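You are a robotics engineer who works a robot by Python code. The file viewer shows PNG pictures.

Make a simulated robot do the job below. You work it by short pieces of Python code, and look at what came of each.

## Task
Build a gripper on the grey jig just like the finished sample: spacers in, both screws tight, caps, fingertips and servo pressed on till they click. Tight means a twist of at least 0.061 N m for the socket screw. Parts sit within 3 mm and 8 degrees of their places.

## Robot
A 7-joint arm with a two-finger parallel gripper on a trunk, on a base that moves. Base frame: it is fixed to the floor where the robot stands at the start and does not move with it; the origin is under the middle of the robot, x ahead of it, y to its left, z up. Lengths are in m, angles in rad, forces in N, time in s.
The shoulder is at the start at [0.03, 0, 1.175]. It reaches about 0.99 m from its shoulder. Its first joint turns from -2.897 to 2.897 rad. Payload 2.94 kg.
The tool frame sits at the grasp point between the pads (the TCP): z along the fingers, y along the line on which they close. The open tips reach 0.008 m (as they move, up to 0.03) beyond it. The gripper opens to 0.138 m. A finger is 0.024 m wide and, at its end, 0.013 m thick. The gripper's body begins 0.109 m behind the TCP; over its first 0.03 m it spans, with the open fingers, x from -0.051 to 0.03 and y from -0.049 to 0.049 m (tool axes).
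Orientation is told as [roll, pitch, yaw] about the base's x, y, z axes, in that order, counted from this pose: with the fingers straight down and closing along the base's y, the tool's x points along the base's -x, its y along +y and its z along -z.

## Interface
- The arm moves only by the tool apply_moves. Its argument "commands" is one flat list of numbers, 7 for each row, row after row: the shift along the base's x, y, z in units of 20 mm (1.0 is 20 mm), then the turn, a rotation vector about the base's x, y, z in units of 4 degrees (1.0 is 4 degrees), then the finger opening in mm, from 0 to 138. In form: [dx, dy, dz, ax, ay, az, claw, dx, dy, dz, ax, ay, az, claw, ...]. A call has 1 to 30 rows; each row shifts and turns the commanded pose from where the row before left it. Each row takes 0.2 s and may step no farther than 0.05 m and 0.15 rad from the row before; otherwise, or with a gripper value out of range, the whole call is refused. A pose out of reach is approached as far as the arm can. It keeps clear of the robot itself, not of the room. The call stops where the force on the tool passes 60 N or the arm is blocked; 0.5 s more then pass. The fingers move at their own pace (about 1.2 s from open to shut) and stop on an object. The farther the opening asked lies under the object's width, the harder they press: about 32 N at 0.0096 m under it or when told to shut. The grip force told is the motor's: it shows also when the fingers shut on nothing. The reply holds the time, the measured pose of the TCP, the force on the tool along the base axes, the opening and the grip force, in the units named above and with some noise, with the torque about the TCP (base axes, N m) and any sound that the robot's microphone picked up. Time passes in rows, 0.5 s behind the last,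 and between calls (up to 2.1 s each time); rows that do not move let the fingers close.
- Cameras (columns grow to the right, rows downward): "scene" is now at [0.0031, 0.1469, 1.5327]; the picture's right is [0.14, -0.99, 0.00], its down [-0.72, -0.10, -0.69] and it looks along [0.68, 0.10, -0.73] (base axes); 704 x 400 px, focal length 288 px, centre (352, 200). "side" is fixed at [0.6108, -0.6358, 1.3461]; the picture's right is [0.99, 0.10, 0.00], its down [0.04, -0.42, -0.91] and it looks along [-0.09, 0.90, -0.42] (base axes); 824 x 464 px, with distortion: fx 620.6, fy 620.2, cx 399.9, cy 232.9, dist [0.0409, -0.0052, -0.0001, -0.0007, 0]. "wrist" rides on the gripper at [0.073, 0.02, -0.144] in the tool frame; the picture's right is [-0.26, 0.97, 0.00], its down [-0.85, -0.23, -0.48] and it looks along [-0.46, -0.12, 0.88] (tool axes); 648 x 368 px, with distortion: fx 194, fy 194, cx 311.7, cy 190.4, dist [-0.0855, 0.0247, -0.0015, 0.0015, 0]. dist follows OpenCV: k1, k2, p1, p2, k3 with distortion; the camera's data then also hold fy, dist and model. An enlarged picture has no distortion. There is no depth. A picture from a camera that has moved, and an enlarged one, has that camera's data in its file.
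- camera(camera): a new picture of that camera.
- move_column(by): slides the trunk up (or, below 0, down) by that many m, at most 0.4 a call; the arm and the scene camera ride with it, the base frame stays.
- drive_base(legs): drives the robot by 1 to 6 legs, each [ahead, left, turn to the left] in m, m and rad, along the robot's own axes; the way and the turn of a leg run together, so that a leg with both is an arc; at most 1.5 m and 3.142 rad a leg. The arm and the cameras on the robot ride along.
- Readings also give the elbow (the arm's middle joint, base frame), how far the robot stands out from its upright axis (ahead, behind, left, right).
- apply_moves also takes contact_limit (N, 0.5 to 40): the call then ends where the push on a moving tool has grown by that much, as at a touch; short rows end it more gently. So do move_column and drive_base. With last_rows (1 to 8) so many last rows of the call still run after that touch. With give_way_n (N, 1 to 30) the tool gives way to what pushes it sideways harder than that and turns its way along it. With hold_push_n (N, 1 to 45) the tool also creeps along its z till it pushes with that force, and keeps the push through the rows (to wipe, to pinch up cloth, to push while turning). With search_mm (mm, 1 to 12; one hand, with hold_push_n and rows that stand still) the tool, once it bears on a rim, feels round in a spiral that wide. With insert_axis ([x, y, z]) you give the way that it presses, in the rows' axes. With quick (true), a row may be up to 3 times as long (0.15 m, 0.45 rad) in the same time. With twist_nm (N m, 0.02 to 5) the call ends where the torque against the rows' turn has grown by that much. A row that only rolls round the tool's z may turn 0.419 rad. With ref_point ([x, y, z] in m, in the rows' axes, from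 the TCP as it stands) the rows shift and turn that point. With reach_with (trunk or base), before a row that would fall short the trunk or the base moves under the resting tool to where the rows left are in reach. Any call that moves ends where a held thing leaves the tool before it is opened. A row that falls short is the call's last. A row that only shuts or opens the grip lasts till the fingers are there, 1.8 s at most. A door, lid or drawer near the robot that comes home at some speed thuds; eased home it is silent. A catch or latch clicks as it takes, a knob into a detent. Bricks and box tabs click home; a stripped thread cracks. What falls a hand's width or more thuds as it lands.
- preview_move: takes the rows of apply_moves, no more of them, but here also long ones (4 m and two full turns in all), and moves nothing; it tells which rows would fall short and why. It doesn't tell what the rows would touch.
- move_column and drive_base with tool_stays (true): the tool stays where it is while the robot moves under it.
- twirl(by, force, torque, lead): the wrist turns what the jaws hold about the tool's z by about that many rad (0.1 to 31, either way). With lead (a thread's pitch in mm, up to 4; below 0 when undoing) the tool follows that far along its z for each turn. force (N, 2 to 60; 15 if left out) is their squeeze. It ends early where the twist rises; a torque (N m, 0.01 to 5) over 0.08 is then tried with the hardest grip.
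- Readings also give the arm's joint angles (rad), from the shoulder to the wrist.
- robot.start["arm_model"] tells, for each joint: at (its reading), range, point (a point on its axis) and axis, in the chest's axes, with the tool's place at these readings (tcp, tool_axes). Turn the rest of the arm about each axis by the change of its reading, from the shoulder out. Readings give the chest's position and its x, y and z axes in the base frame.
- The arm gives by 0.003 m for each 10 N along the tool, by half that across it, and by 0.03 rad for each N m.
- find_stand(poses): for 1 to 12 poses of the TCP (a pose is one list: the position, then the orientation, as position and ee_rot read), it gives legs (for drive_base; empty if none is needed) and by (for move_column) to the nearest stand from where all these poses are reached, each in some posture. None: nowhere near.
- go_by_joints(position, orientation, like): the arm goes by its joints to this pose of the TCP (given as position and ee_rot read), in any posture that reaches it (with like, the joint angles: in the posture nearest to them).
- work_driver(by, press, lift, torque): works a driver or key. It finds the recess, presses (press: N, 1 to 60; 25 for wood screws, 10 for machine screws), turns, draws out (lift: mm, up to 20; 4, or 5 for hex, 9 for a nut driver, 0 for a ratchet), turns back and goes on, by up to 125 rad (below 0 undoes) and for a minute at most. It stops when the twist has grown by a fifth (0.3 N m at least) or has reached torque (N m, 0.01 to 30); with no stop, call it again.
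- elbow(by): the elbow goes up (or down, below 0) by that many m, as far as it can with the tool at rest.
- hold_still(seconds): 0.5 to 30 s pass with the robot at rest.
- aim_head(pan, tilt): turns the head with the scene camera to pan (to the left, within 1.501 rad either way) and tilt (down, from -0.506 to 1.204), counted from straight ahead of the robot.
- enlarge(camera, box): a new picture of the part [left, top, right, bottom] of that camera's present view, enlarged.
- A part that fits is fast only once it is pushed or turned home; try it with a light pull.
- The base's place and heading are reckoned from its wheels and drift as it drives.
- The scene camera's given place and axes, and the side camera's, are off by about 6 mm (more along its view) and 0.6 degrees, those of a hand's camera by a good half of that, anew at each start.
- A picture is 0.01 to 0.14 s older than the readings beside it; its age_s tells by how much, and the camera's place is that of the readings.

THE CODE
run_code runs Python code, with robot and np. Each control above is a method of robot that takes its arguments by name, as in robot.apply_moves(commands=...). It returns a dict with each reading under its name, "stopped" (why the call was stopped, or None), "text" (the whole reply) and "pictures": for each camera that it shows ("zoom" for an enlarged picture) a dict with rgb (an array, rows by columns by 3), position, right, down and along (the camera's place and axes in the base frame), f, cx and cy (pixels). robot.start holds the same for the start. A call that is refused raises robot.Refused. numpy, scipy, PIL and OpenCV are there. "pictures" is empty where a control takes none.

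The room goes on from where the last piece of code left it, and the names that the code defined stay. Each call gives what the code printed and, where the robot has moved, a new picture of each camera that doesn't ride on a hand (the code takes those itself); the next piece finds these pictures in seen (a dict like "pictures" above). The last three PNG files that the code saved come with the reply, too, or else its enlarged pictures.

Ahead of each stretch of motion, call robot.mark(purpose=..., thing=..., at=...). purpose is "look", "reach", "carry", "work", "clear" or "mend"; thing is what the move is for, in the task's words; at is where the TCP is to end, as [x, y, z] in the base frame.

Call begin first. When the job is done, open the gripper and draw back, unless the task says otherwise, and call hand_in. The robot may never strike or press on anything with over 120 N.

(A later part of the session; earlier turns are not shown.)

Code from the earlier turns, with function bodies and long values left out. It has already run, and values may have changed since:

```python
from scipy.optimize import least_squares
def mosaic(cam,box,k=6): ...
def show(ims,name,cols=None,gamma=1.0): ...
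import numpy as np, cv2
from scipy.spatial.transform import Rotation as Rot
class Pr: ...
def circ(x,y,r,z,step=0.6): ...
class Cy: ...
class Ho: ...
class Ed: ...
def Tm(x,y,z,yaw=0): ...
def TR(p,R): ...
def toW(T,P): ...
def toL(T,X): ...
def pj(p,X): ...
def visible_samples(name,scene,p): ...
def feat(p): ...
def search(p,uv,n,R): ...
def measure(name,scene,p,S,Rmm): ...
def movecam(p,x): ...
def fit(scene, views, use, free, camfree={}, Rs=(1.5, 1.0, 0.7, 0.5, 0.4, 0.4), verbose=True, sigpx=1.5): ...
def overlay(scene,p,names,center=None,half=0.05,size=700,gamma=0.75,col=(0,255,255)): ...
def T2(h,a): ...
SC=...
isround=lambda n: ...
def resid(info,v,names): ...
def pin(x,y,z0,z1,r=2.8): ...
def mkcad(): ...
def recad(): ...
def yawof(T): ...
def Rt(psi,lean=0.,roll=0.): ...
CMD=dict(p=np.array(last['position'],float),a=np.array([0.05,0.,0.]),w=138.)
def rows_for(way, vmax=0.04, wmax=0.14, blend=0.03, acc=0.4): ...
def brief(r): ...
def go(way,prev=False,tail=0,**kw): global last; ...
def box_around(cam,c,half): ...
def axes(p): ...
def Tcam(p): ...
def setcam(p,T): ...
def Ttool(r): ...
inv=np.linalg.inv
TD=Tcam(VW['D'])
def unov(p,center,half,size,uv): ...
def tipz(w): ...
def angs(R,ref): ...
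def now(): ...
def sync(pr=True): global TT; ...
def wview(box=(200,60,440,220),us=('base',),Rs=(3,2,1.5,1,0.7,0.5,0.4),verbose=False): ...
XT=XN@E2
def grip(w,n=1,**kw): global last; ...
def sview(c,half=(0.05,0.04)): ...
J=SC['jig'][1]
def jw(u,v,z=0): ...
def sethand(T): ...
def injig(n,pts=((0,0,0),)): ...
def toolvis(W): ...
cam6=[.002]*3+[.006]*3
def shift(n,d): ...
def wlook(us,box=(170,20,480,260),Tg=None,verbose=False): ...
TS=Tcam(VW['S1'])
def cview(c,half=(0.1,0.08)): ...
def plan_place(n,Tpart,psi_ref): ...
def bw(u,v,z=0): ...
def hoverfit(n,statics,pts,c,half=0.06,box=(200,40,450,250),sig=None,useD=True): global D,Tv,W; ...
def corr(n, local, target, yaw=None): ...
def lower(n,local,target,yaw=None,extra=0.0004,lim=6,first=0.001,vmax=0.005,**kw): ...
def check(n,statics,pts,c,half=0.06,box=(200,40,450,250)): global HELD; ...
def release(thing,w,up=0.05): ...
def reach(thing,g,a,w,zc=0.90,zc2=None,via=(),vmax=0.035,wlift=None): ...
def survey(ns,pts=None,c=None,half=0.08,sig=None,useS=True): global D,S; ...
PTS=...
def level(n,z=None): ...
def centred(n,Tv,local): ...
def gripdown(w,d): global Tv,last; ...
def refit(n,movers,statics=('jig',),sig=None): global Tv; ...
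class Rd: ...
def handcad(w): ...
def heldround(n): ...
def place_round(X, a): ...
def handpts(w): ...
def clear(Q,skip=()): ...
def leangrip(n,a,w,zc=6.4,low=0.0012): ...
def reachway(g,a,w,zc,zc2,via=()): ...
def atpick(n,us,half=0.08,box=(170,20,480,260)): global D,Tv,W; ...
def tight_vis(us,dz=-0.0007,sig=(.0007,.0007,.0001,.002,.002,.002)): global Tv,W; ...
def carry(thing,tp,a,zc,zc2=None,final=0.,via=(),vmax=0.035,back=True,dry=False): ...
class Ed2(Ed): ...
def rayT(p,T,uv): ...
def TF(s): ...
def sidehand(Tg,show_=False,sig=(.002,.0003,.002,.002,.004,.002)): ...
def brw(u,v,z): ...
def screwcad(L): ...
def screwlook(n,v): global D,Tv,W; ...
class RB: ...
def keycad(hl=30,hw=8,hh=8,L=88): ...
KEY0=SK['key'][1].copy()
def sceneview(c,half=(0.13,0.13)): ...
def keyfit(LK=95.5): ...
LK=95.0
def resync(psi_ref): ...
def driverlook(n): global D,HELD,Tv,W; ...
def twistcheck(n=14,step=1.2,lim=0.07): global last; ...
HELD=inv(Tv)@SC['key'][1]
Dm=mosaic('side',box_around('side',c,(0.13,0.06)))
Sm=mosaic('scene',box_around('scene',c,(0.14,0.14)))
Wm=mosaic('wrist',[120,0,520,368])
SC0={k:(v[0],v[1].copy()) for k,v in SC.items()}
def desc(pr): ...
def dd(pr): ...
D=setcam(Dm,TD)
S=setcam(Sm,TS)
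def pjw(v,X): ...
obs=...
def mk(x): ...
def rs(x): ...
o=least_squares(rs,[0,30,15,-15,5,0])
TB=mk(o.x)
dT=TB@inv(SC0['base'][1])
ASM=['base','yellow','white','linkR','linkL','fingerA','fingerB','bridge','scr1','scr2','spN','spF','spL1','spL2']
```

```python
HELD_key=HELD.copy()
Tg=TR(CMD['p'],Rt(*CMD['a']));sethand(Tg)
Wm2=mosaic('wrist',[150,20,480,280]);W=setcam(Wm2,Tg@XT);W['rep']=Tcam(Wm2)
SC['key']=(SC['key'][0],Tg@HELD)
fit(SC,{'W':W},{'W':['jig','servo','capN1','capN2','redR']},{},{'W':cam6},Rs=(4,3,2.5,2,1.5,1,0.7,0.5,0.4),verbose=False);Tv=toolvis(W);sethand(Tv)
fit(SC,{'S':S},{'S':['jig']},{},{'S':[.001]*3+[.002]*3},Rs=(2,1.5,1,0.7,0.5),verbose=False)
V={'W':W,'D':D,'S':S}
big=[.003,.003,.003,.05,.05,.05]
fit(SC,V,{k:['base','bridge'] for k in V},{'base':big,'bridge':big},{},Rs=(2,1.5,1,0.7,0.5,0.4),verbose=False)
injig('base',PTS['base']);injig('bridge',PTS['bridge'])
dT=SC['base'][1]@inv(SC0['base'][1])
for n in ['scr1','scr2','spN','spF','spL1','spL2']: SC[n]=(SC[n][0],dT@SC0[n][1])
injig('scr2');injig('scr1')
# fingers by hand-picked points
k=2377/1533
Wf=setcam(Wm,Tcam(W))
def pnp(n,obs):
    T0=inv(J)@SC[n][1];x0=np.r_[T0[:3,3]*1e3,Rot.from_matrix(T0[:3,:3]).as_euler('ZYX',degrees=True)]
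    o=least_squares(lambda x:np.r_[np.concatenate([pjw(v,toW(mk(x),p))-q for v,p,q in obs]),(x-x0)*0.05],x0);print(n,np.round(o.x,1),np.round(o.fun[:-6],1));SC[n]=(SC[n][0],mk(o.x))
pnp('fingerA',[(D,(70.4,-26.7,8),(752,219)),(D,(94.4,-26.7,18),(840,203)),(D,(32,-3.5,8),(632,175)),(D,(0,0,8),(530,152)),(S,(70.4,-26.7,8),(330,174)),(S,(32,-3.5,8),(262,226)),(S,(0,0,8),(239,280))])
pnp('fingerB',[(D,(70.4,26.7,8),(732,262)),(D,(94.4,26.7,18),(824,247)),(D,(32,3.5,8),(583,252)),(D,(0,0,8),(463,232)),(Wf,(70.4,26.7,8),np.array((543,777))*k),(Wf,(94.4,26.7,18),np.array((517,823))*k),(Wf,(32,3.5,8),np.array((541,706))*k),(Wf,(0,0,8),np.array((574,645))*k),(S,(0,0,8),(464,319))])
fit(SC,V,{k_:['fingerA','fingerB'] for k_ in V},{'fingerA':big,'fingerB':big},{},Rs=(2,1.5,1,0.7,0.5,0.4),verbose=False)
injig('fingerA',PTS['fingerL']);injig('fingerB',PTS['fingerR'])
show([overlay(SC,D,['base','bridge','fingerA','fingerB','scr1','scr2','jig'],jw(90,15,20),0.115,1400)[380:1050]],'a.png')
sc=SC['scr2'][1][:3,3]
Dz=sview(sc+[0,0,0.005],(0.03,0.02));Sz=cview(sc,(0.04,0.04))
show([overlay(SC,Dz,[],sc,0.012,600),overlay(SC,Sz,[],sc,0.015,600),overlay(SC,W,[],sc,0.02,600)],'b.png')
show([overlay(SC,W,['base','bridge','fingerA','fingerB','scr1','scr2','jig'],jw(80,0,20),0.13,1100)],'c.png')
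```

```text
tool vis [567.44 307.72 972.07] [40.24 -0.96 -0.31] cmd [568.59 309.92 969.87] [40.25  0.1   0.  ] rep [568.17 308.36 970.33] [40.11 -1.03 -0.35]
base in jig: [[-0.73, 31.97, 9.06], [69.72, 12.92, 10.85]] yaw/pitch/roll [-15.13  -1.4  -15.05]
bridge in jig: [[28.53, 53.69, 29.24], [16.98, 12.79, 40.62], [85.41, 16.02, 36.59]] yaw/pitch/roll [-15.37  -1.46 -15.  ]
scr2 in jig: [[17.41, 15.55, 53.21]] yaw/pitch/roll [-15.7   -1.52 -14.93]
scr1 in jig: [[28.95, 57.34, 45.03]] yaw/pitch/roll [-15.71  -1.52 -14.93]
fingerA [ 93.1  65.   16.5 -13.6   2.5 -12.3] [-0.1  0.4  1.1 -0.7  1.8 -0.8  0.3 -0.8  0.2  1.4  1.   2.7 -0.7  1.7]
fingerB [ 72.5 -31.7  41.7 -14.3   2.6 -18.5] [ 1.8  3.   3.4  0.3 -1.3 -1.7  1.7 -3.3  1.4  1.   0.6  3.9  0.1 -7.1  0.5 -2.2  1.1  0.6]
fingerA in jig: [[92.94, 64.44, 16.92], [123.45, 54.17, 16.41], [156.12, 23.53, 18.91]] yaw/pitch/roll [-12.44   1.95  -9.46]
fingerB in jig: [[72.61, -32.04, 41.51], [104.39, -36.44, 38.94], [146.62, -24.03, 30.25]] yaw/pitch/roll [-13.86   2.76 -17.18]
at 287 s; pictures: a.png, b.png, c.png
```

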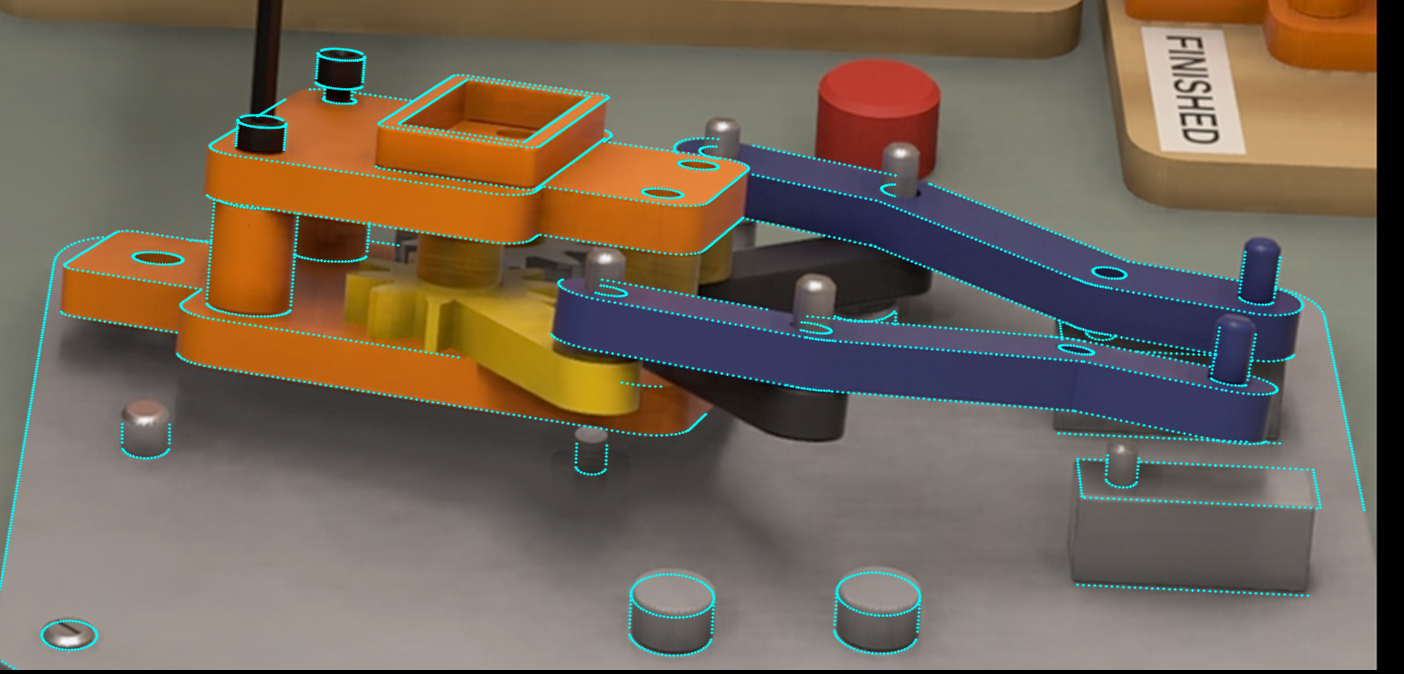

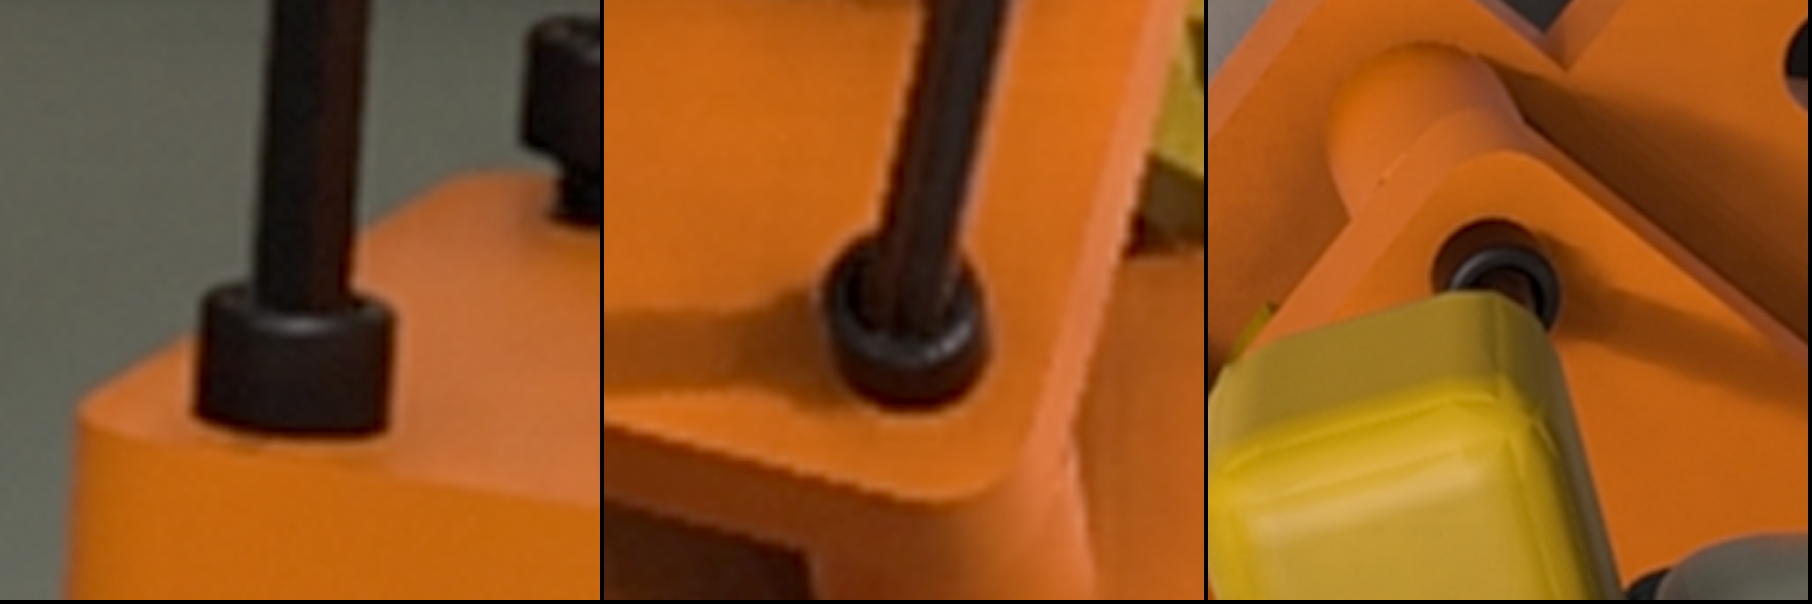

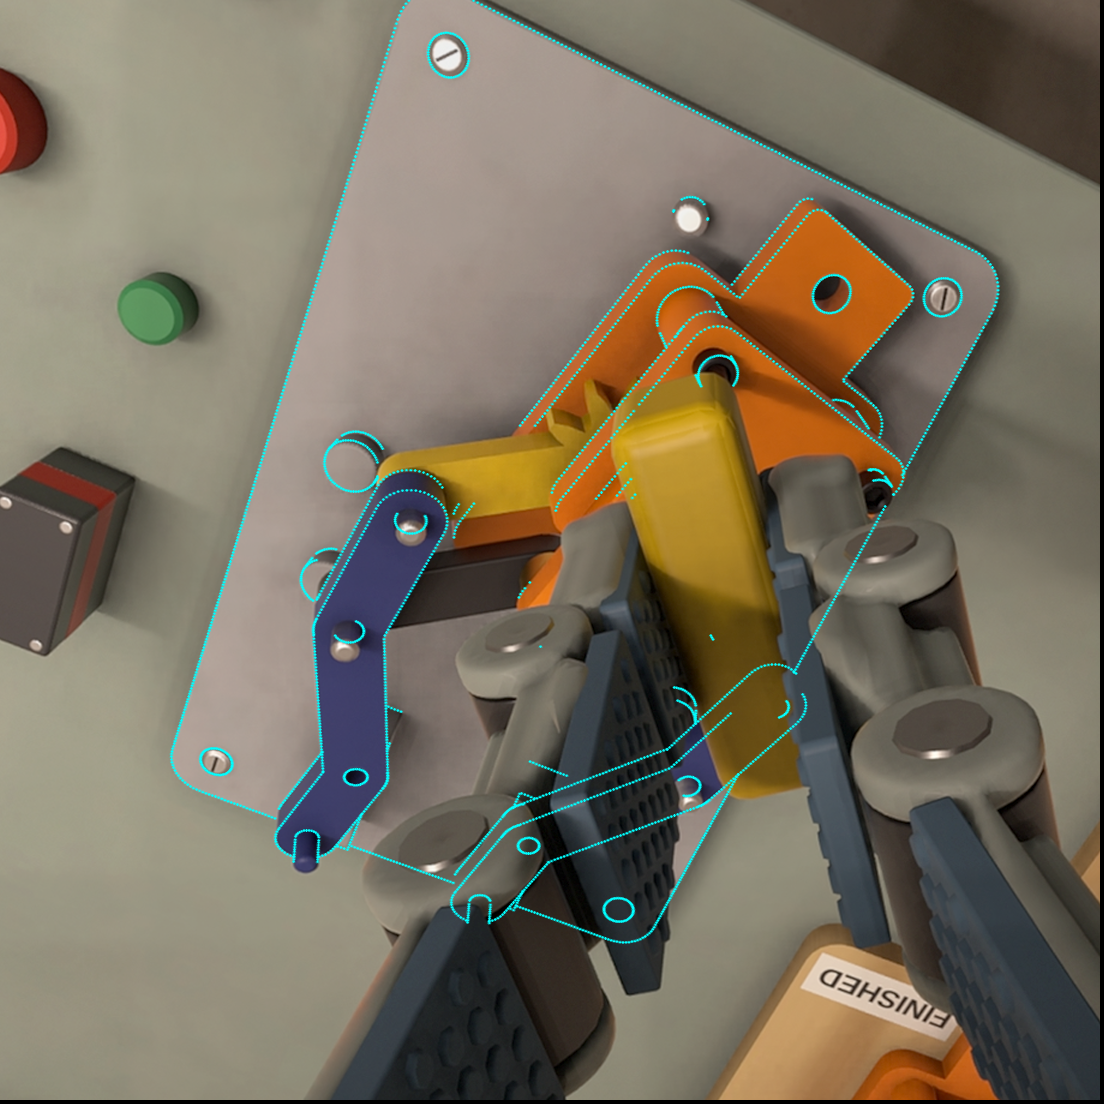

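```python
tipw=toW(SC['scr2'][1],(0,0,-2.6));K=Tv@HELD_key
hc=K[:3,3];zk=(hc-tipw)/np.linalg.norm(hc-tipw);print('dist',np.linalg.norm(hc-tipw))
rv=np.cross(K[:3,2],zk);K[:3,:3]=Rot.from_rotvec(rv).as_matrix()@K[:3,:3];SC['key']=(SC['key'][0],K)
Dk=sview(tipw+[0,0,0.055],(0.09,0.08))
fit(SC,{'W':W,'D':Dk,'S':S},{'W':['key'],'D':['key'],'S':['key']},{'key':[.001,.001,.001,.02,.02,.01]},{},Rs=(1.5,1,0.7,0.5,0.4),verbose=False)
K=SC['key'][1];print('handle',np.round(toL(J,K[:3,3]),2),'tip',np.round(toL(J,toW(K,(0,0,-LK))),2),'in tool',np.round(toL(Tv,K[:3,3]),2),np.round(toL(Tv,toW(K,(0,0,-LK))),2),'tip in screw',np.round(toL(SC['scr2'][1],toW(K,(0,0,-LK))),2))
show([overlay(SC,Dk,['key'],tipw+[0,0,0.055],0.07,700),overlay(SC,S,['key'],tipw+[0,0,0.04],0.07,700)],'a.png')
r=robot.hold_still(seconds=0.5);print(r['text'])
```

```text
dist 0.09565035416522853
handle [ 21.67  20.04 145.78] tip [17.18 15.68 50.99] in tool [-0.17  0.27 15.48] [  4.48   0.3  110.37] tip in screw [-0.31  0.63 -2.13]
t: 287.1
position: [0.5677, 0.3099, 0.9706]
ee_rot: [-0.003, 0.017, 0.704]
force: [-2.8, -3.8, 0.5]
mean force: [-2.85, -3.87, 0.77]
wrist_torque: [-0.46, 0.31, -0.01]
gripper_width: 0.0158
grasp_force: 31.9
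joint angles: [-0.222, 0.237, -0.133, 2.33, 0.031, 0.588, -0.635]
elbow: [0.3512, 0.2995, 1.5159]
trunk travel left (down, up): [-0.395, 0.058]
robot x, y, heading: [0.2057, 0.2799, -0.002]
stands out: [0.417, 0.283, 0.283, 0.283]
chest position: [0.2061, 0.2795, 1.1746]
chest axes: [[1.0, 0.0005, 0.0003], [-0.0005, 1.0, 0.0003], [-0.0003, -0.0003, 1.0]]
head pan, tilt: [0.143, 0.813]
at 287 s; pictures: scene, side, a.png
```

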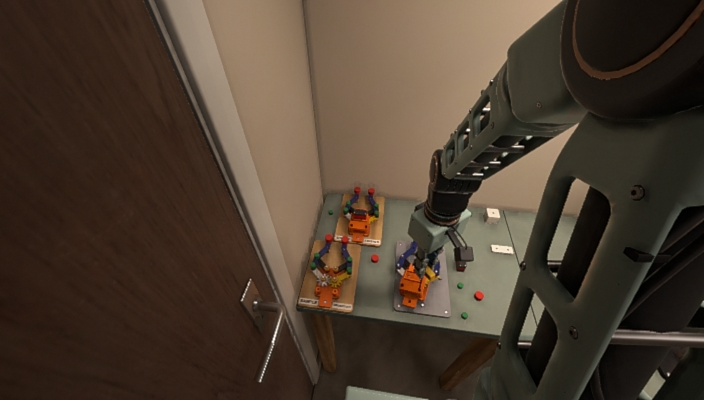

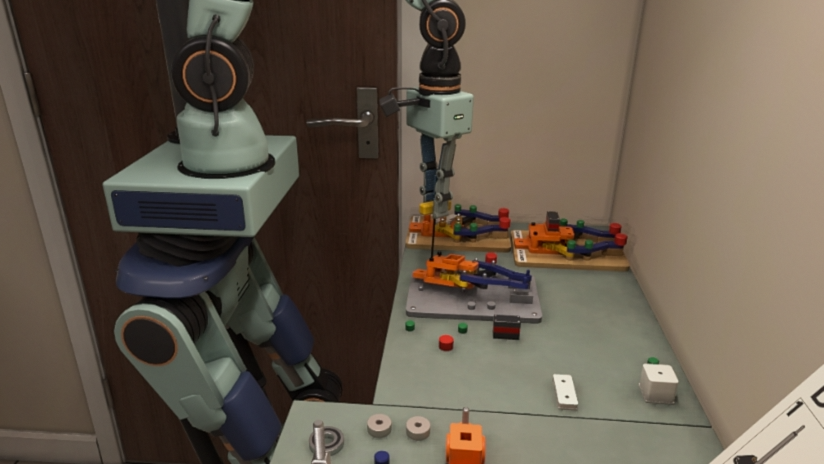

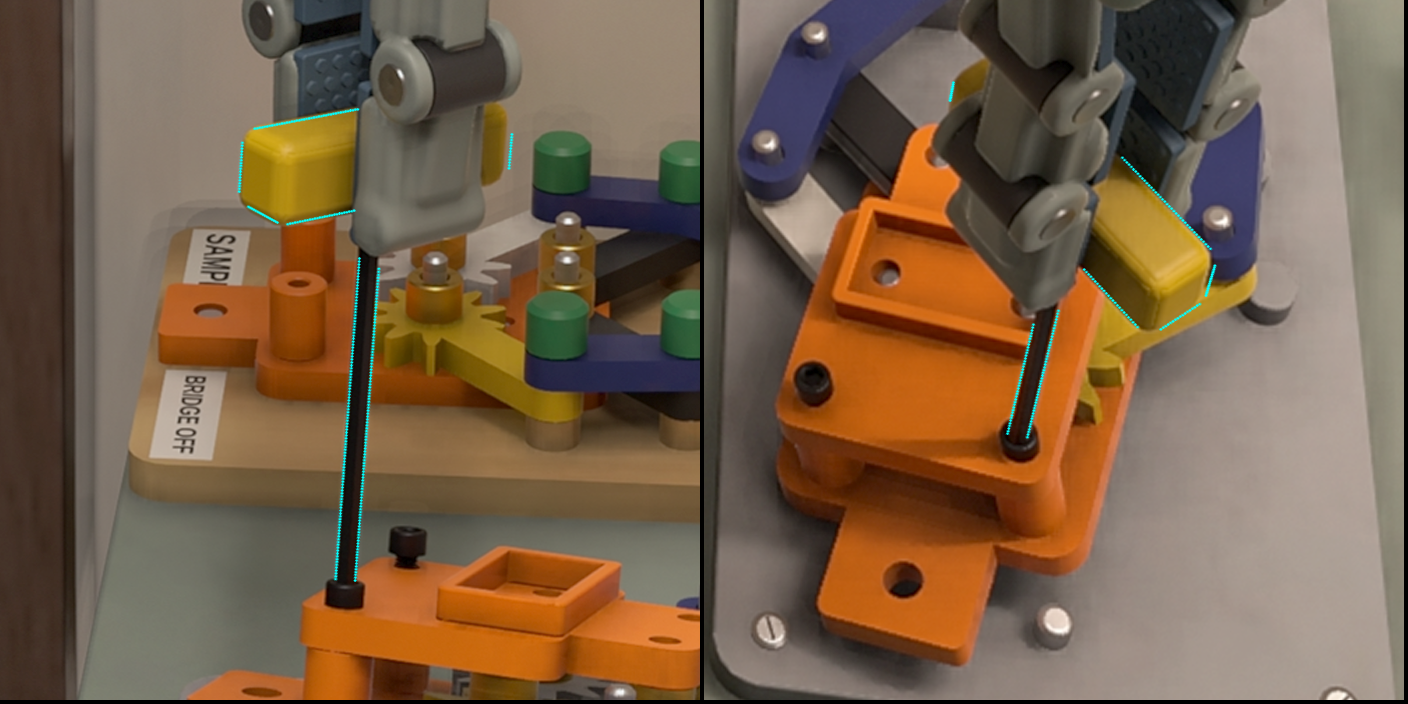

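```python
def asmlook(fingers=True,key=True,n=1):
    global W,D,S,Tv,V
    Tg=TR(CMD['p'],Rt(*CMD['a']));sethand(Tg)
    m=mosaic('wrist',[150,20,480,280]);W=setcam(m,Tg@XT);W['rep']=Tcam(m)
    if key: SC['key']=(SC['key'][0],Tg@HELD)
    fit(SC,{'W':W},{'W':['jig','servo','capN1','capN2','redR']},{},{'W':cam6},Rs=(3,2.5,2,1.5,1,0.7,0.5,0.4),verbose=False);Tv=toolvis(W);sethand(Tv)
    c=jw(80,10,25);D=sview(c+[0,0,0.04],(0.13,0.10));S=cview(c,(0.14,0.14))
    fit(SC,{'S':S},{'S':['jig']},{},{'S':[.001]*3+[.002]*3},Rs=(2,1.5,1,0.7,0.5),verbose=False)
    V={'W':W,'D':D,'S':S};asmfit(fingers,key)
def moveasm(dT,names=None):
    for n in (ASM if names is None else names): SC[n]=(SC[n][0],dT@SC[n][1])
def asmfit(fingers=True,key=True,Rs=(3,2.5,2,1.5,1,0.7,0.5,0.4)):
    T0=SC['base'][1].copy()
    fit(SC,V,{k:['base','bridge'] for k in V},{'base':big,'bridge':big},{},Rs=Rs,verbose=False)
    injig('base',PTS['base']);injig('bridge',PTS['bridge'])
    moveasm(SC['base'][1]@inv(T0),[n for n in ASM if n not in('base','bridge')]);injig('scr2')
    ns=['base','bridge','scr1','scr2','jig']
    if fingers:
        fit(SC,V,{k_:['fingerA','fingerB'] for k_ in V},{'fingerA':big,'fingerB':big},{},Rs=Rs,verbose=False)
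        injig('fingerA',PTS['fingerL']);injig('fingerB',PTS['fingerR']);ns+=['fingerA','fingerB']
    if key:
        SC['key']=(SC['key'][0],Tv@HELD)
        fit(SC,V,{k_:['key'] for k_ in V},{'key':[.001,.001,.001,.03,.03,.01]},{},Rs=(3,2,1.5,1,0.7,0.5,0.4),verbose=False)
        K=SC['key'][1];t=toW(K,(0,0,-LK));print('tip',np.round(toL(J,t),2),'in tool',np.round(toL(Tv,K[:3,3]),2),np.round(toL(Tv,t),2),'tip in screw',np.round(toL(SC['scr2'][1],t),2));ns+=['key']
    show([overlay(SC,D,ns,jw(90,15,20),0.115,1400)[330:1080]],'a.png')
    show([overlay(SC,S,ns,jw(80,0,20),0.12,800),overlay(SC,W,ns,jw(80,0,20),0.12,800)],'b.png')
HELD=inv(Tv)@SC['key'][1]
p0=CMD['p'].copy();p1=p0+[-0.003,-0.005,0]
robot.mark(purpose='mend',thing='assembly pulled off the jig pins by the hex key',at=p1.tolist())
go([(p1,)],tail=3,vmax=0.002)
asmlook()
```

```text
t 288.8 pos [0.5666, 0.3065, 0.9696] err mm [ 1.   1.6 -0.3] rot err [-0.06  0.16  0.03] F [-0.2, 0.5, 0.1] Tq [0.01, 0.02, -0.01] w 0.0158 gf 32.0 stop None {'mean force': [0.49, -0.41, -1.0]}
   > mean force: [0.49, -0.41, -1.0]
   > joints allow a turn about the tool's z of: [4.712, -3.491]
tool vis [565.48 304.65 970.86] [40.33  0.04 -0.06] cmd [565.59 304.92 969.87] [40.25  0.1   0.  ] rep [566.86 305.51 969.6 ] [40.28  0.01  0.04]
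base in jig: [[-1.31, 30.6, 8.58], [69.09, 11.3, 8.85]] yaw/pitch/roll [-15.34  -0.21 -16.16]
bridge in jig: [[27.97, 53.31, 24.4], [16.18, 12.88, 37.16], [84.69, 16.17, 35.0]] yaw/pitch/roll [-15.12  -3.72 -16.9 ]
scr2 in jig: [[17.87, 14.69, 52.47]] yaw/pitch/roll [-15.9   -0.34 -16.06]
fingerA in jig: [[91.42, 63.04, 16.69], [122.21, 53.67, 16.23], [155.69, 23.82, 17.38]] yaw/pitch/roll [-10.71   1.39  -5.16]
fingerB in jig: [[71.23, -34.53, 41.71], [102.83, -39.13, 37.7], [144.39, -27.6, 25.34]] yaw/pitch/roll [-14.05   4.69 -23.52]
tip [16.01 13.43 49.89] in tool [-0.16  0.28 15.32] [  5.28  -0.07 110.16] tip in screw [-1.46 -0.95 -2.95]
at 289 s; pictures: scene, side, a.png, b.png
```

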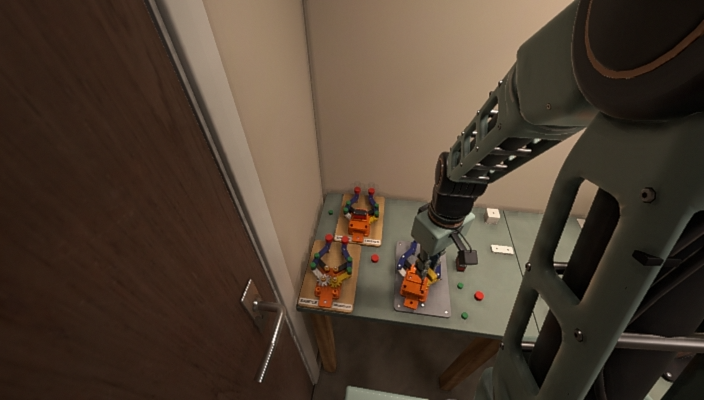

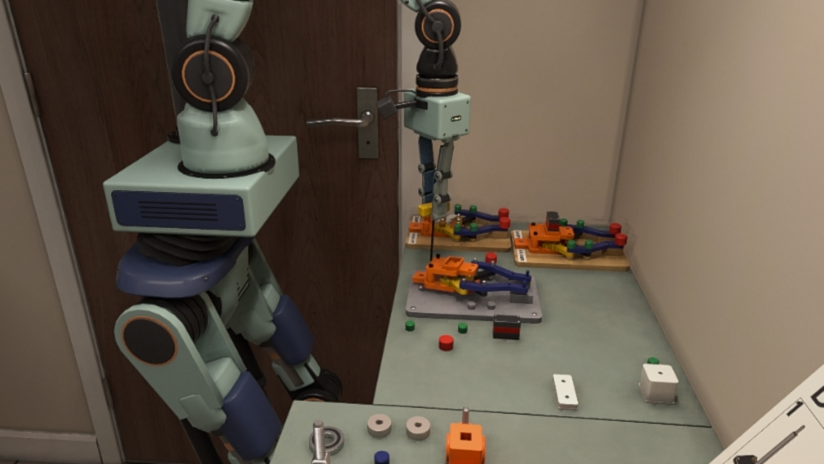

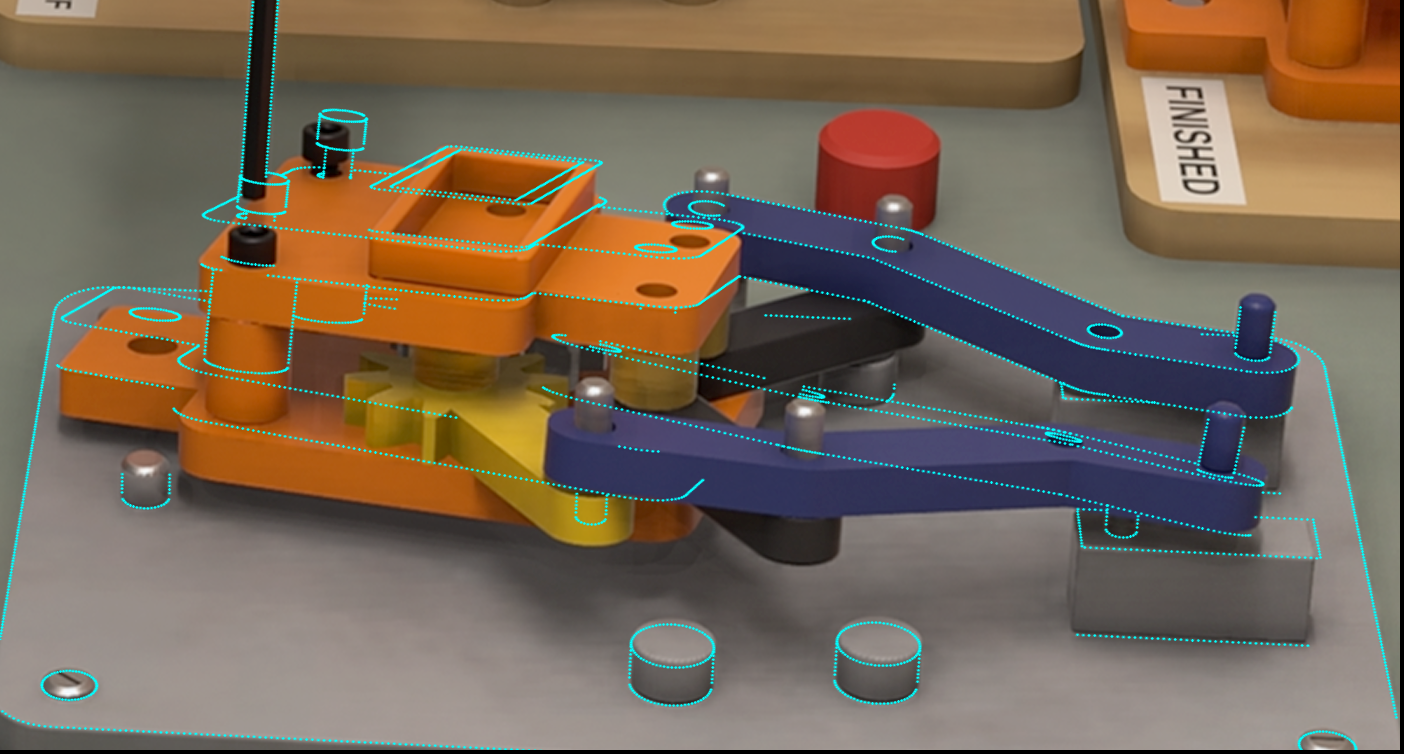

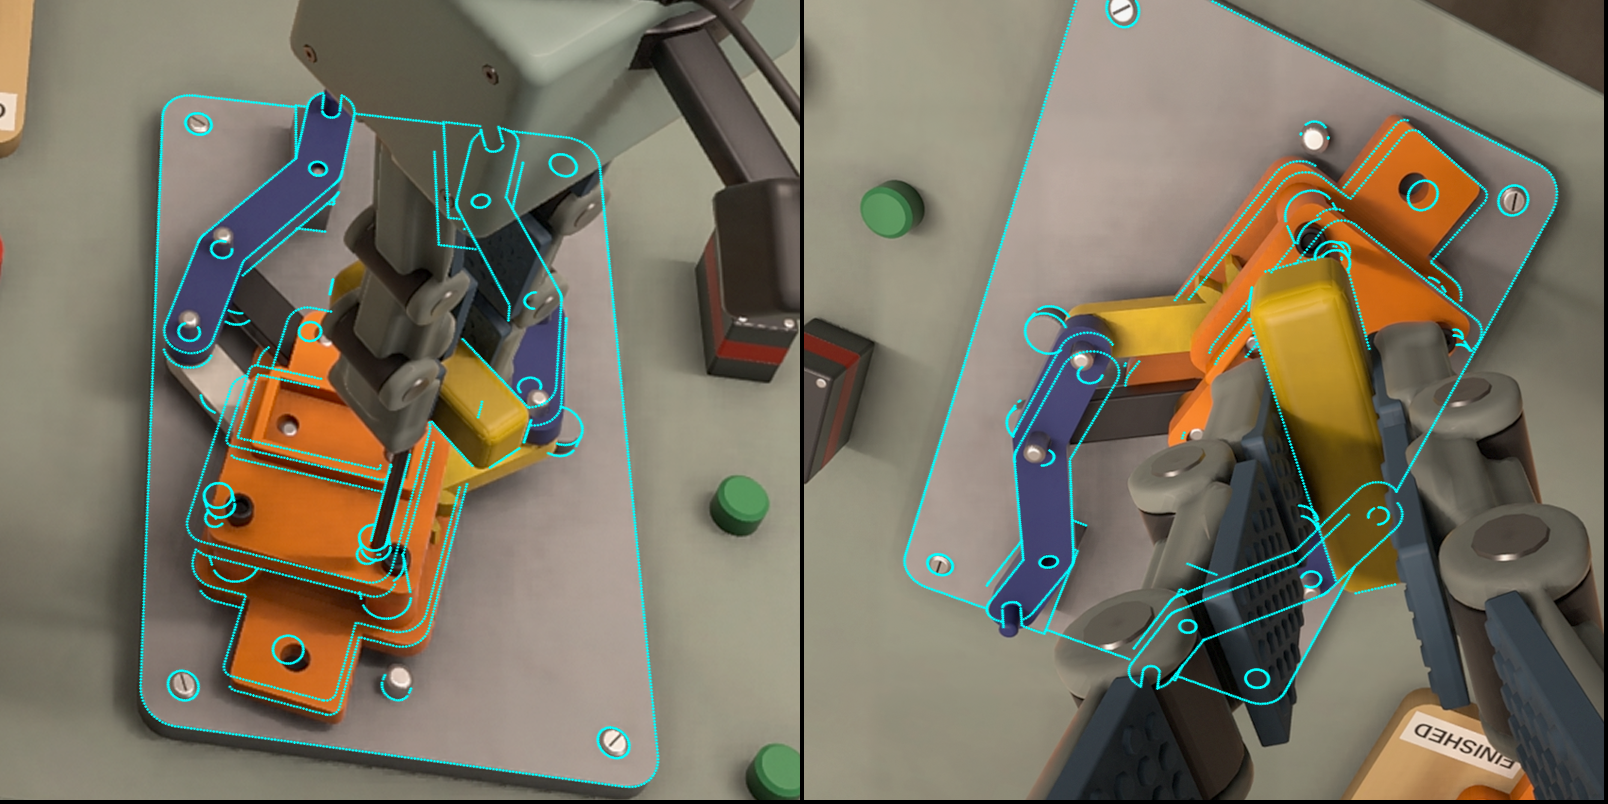

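```python
def setbase(x):
    T=mk(np.array(x,float));dT=T@inv(SC0['base'][1])
    for n in ASM: SC[n]=(SC[n][0],dT@SC0[n][1])
fa=SC['fingerA']
setbase([-1.5,31,3.5,-14.5,-0.5,-5.5]);SC['fingerA']=fa
asmfit(False,False)
injig('fingerB',PTS['fingerR'])
asmfit(True,True,Rs=(3,2.5,2,1.5,1,0.7,0.5,0.4))
```

```text
base in jig: [[-0.81, 29.22, 3.75], [70.17, 12.28, 5.91]] yaw/pitch/roll [-13.43  -1.69  -6.96]
bridge in jig: [[26.93, 49.09, 27.61], [16.4, 6.72, 33.07], [84.78, 12.44, 31.98]] yaw/pitch/roll [-13.77  -1.44  -7.12]
scr2 in jig: [[16.26, 7.52, 46.01]] yaw/pitch/roll [-14.    -1.73  -6.84]
fingerB in jig: [[70.58, -37.59, 28.28], [102.47, -41.93, 28.82], [145.35, -28.84, 27.22]] yaw/pitch/roll [-13.94  -1.72  -6.83]
base in jig: [[-0.83, 29.21, 3.73], [70.14, 12.24, 5.72]] yaw/pitch/roll [-13.45  -1.56  -7.11]
bridge in jig: [[26.93, 49.09, 27.61], [16.4, 6.72, 33.07], [84.78, 12.43, 31.98]] yaw/pitch/roll [-13.77  -1.45  -7.13]
scr2 in jig: [[16.34, 7.59, 45.98]] yaw/pitch/roll [-14.02  -1.6   -6.99]
fingerA in jig: [[91.42, 63.04, 16.68], [122.21, 53.67, 16.23], [155.68, 23.82, 17.39]] yaw/pitch/roll [-10.71   1.37  -5.15]
fingerB in jig: [[71.7, -37.21, 29.64], [103.71, -40.36, 28.32], [145.9, -25.73, 24.03]] yaw/pitch/roll [-11.81   1.48  -8.16]
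tip [16.04 13.34 49.9 ] in tool [-0.16  0.28 15.31] [  5.31  -0.16 110.15] tip in screw [-1.57  4.99  4.6 ]
at 289 s; pictures: a.png, b.png
```

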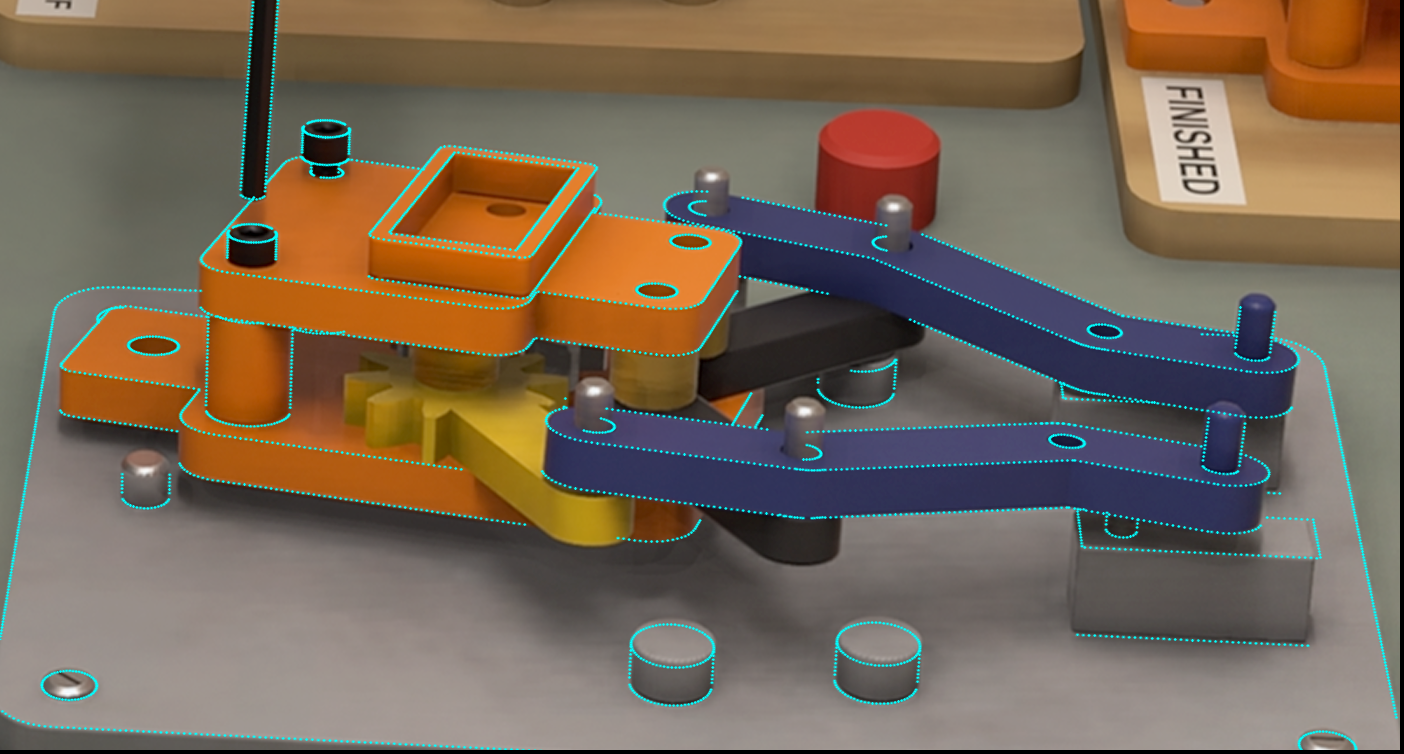

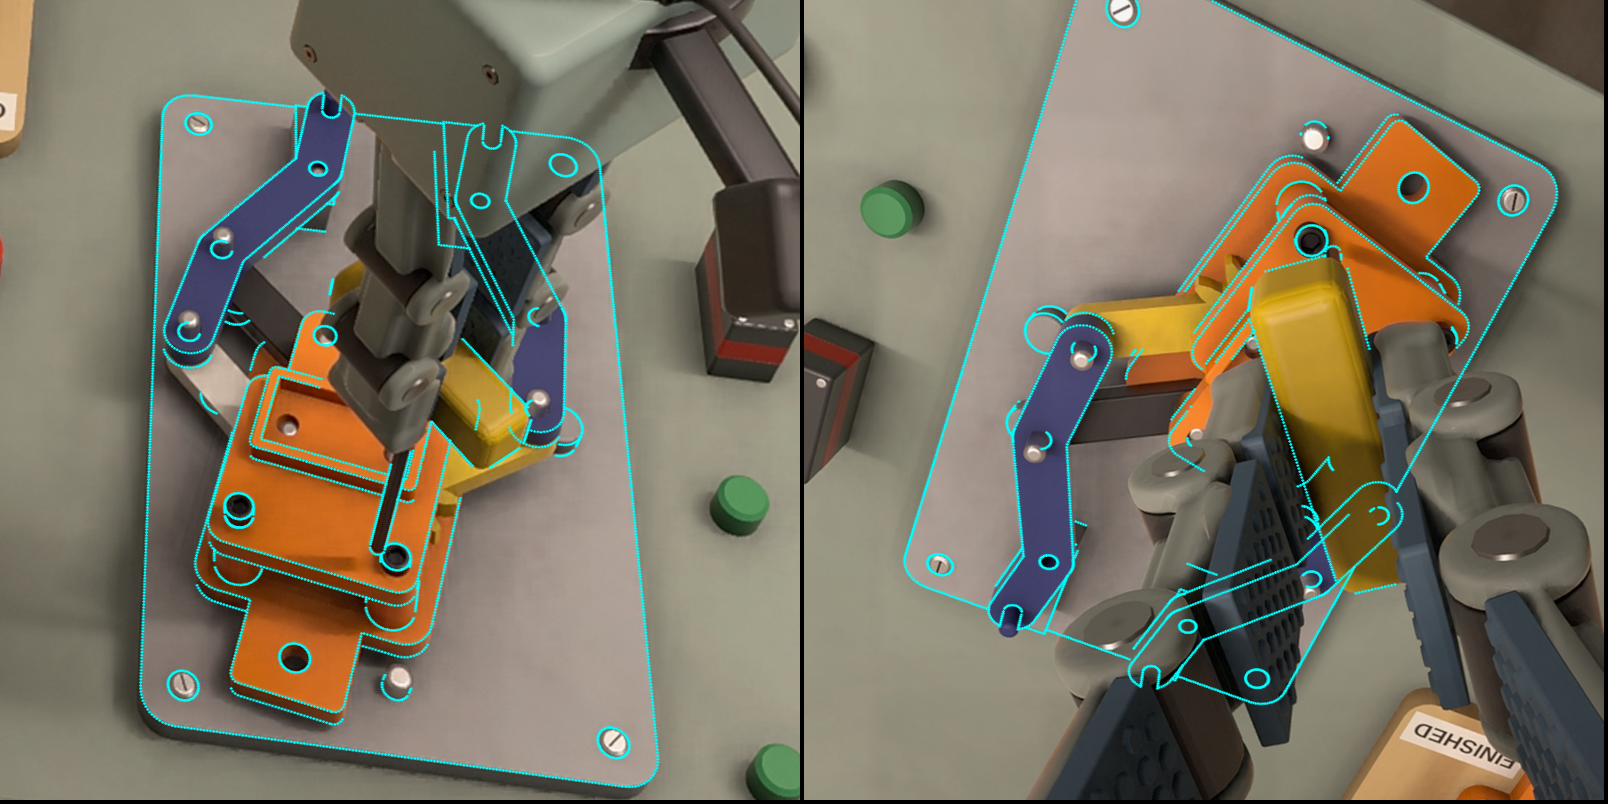

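```python
HELD=inv(Tv)@SC['key'][1]
print(np.round(KEY0,4),np.round(SC['block'][1][:3,3],4),[dd(p) for p in SC['block'][0]])
Tk=KEY0.copy();Tk[:3,:3]=Rot.from_euler('z',yawof(KEY0),degrees=True).as_matrix();Tk[:2,3]=[0.8750,0.0598];Tk[2,3]=0.8368+0.004+0.095
print(yawof(SC['key'][1]),yawof(Tk))
tp,a=plan_place('key',Tk,90);print(tp,a)
p0=CMD['p'].copy()
wy=[(p0+[0,0,0.02],),([0.80,0.10,0.985],a),(tp+[0,0,0.018],),(tp,)]
clear(rows_for(wy,vmax=0.035,blend=0.025)[1],skip=('key',));go(wy,prev=True,vmax=0.035,blend=0.025)
```

```text
[[-0.0075 -1.     -0.0058  0.8748]
 [ 1.     -0.0075 -0.0053  0.0597]
 [ 0.0053 -0.0058  1.      0.9001]
 [ 0.      0.      0.      1.    ]] [0.875  0.0598 0.8007] ["Pr {'P': '(36, 2)[-18.1 -18.1]..[18.1 18.1]', 'z0': 0, 'z1': 36, 'edges': True, 'lo': [-19.1, -19.1], 'T': '(153, 2)[-1. -1.]..[1. 1.]', 'S': '(153, 2)[-18.1 -18.1]..[18.1 18.1]'}", "Ho {'x': 0, 'y': 0, 'r': 2.6, 'z': 36}"]
40.09260502137069 90.4287000299454
[0.8754 0.0588 0.9511] [90.65    3.2976  0.2638]
clearance mm {'wallx': -0.7}
15 rows every row is in reach
at 289 s; pictures: scene, side
```

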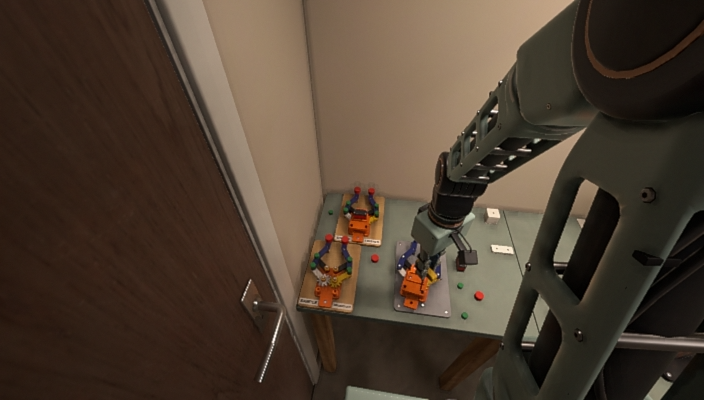

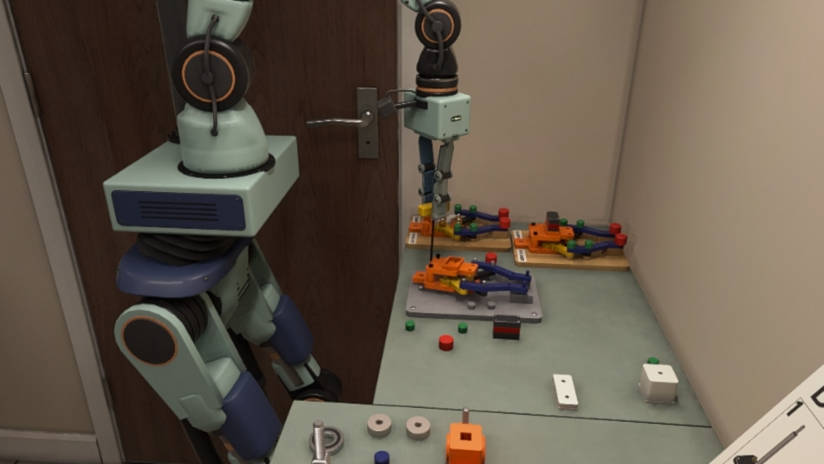

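```python
robot.mark(purpose='mend',thing='hex key into its stand, to free the hand',at=(tp-[0,0,0.0357]).tolist())
go(wy,tail=2,vmax=0.035,blend=0.025)
def standlook():
    global W,D,S,Tv,V
    Tg=TR(CMD['p'],Rt(*CMD['a']));SC['key']=(SC['key'][0],Tg@HELD)
    W=wlook(['block'],(170,20,480,260),Tg);Tv=toolvis(W);SC['key']=(SC['key'][0],Tv@HELD)
    c=np.array([0.875,0.0598,0.8368]);D=sview(c+[0,0,0.045],(0.06,0.085));S=cview(c+[0,0,0.04],(0.12,0.12))
    fit(SC,{'S':S},{'S':['block','capF']},{},{'S':[.001]*3+[.002]*3},Rs=(2,1.5,1,0.7,0.5),verbose=False)
    V={'W':W,'D':D,'S':S}
    info=fit(SC,V,{k_:['key'] for k_ in V},{'key':[.001,.001,.001,.02,.02,.01]},{},Rs=(2,1.5,1,0.7,0.5,0.4),verbose=False)
    K=SC['key'][1];t=toW(K,(0,0,-LK));print('handle',np.round(K[:3,3]*1e3,2),'tip',np.round(t*1e3,2),'in tool',np.round(toL(Tv,K[:3,3]),2),np.round(toL(Tv,t),2))
    show([overlay(SC,v,['key','block'],c,h,600) for v,h in ((W,0.04),(D,0.025),(S,0.035))],'a.png')
standlook()
```

```text
t 292.3 pos [0.8771, 0.0594, 0.9505] err mm [ 1.7  0.6 -0.6] rot err [-0.03 -0.26 -0.14] F [-0.1, 0.1, -0.1] Tq [0.01, -0.02, 0.0] w 0.0158 gf 32.0 stop None {'mean force': [0.12, -0.27, -0.7]}
   > mean force: [0.12, -0.27, -0.7]
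   > joints allow a turn about the tool's z of: [5.236, -1.222]
tool vis [875.95  58.38 951.87] [90.58  3.29  0.2 ] cmd [875.36  58.77 951.08] [90.65  3.3   0.26] rep [875.89  59.48 951.1 ] [90.45  3.29  0.07]
handle [875.66  59.89 935.38] tip [876.05  59.7  840.38] in tool [-0.56  0.22 16.55] [  5.09  -0.5  111.38]
at 292 s; pictures: scene, side, a.png
```

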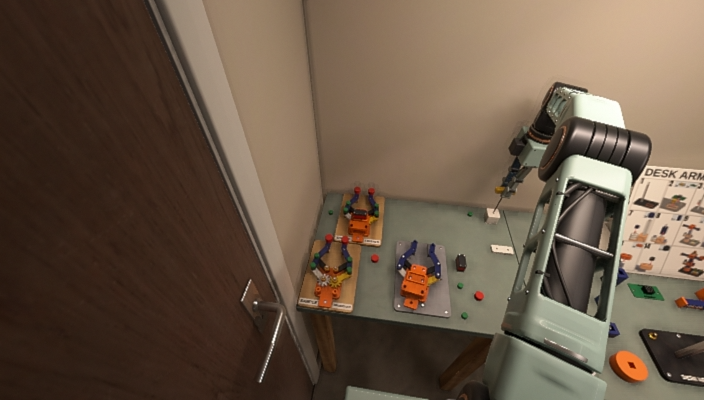

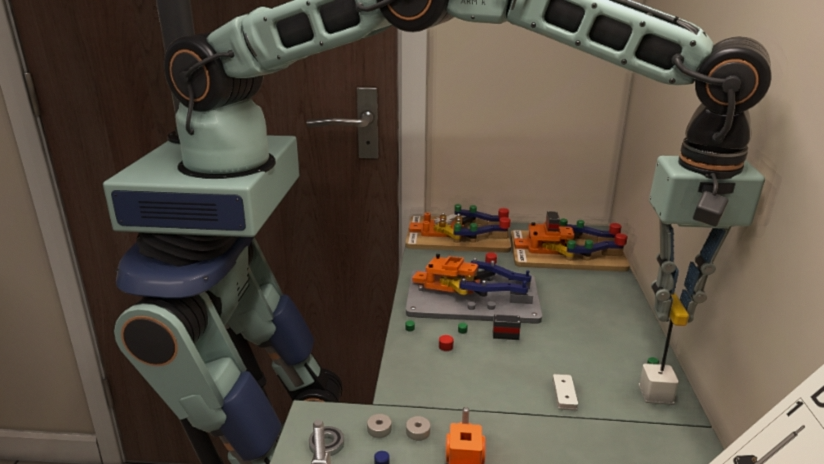

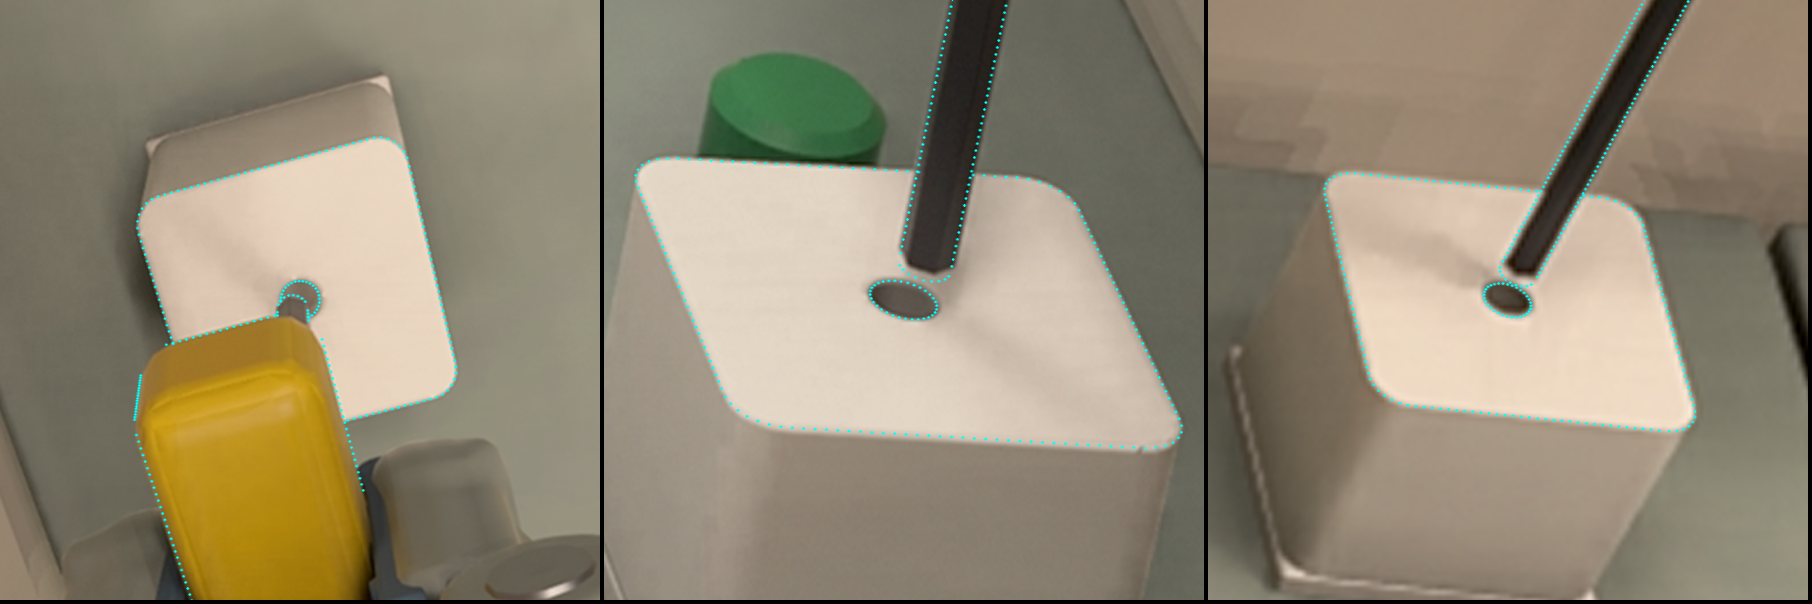

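```python
p0=CMD['p'].copy();p1=p0+[-0.0009,0.0001,-0.002];p2=p0+[-0.0009,0.0001,-0.0355]
r=go([(p1,),(p2,)],vmax=0.005,blend=0.001,acc=0.3,contact_limit=4)
if r['stopped']: CMD['p'][:2]=p2[:2]
standlook()
```

```text
t 294.6 pos [0.875, 0.0579, 0.9139] err mm [ 0.5 -1.  -1.7] rot err [-0.03 -0.21 -0.13] F [-0.2, 0.2, 1.1] Tq [0.02, -0.03, 0.01] w 0.0158 gf 31.5 stop None {}
   > joints allow a turn about the tool's z of: [5.236, -1.222]
tool vis [874.77  58.59 915.65] [90.62  3.27  0.22] cmd [874.46  58.87 915.58] [90.65  3.3   0.26] rep [875.76  59.79 914.74] [90.47  3.25  0.11]
handle [874.39  59.86 899.76] tip [874.95  59.93 804.77] in tool [-0.37  0.3  15.94] [  4.99  -0.62 110.78]
at 295 s; pictures: scene, side, a.png
```

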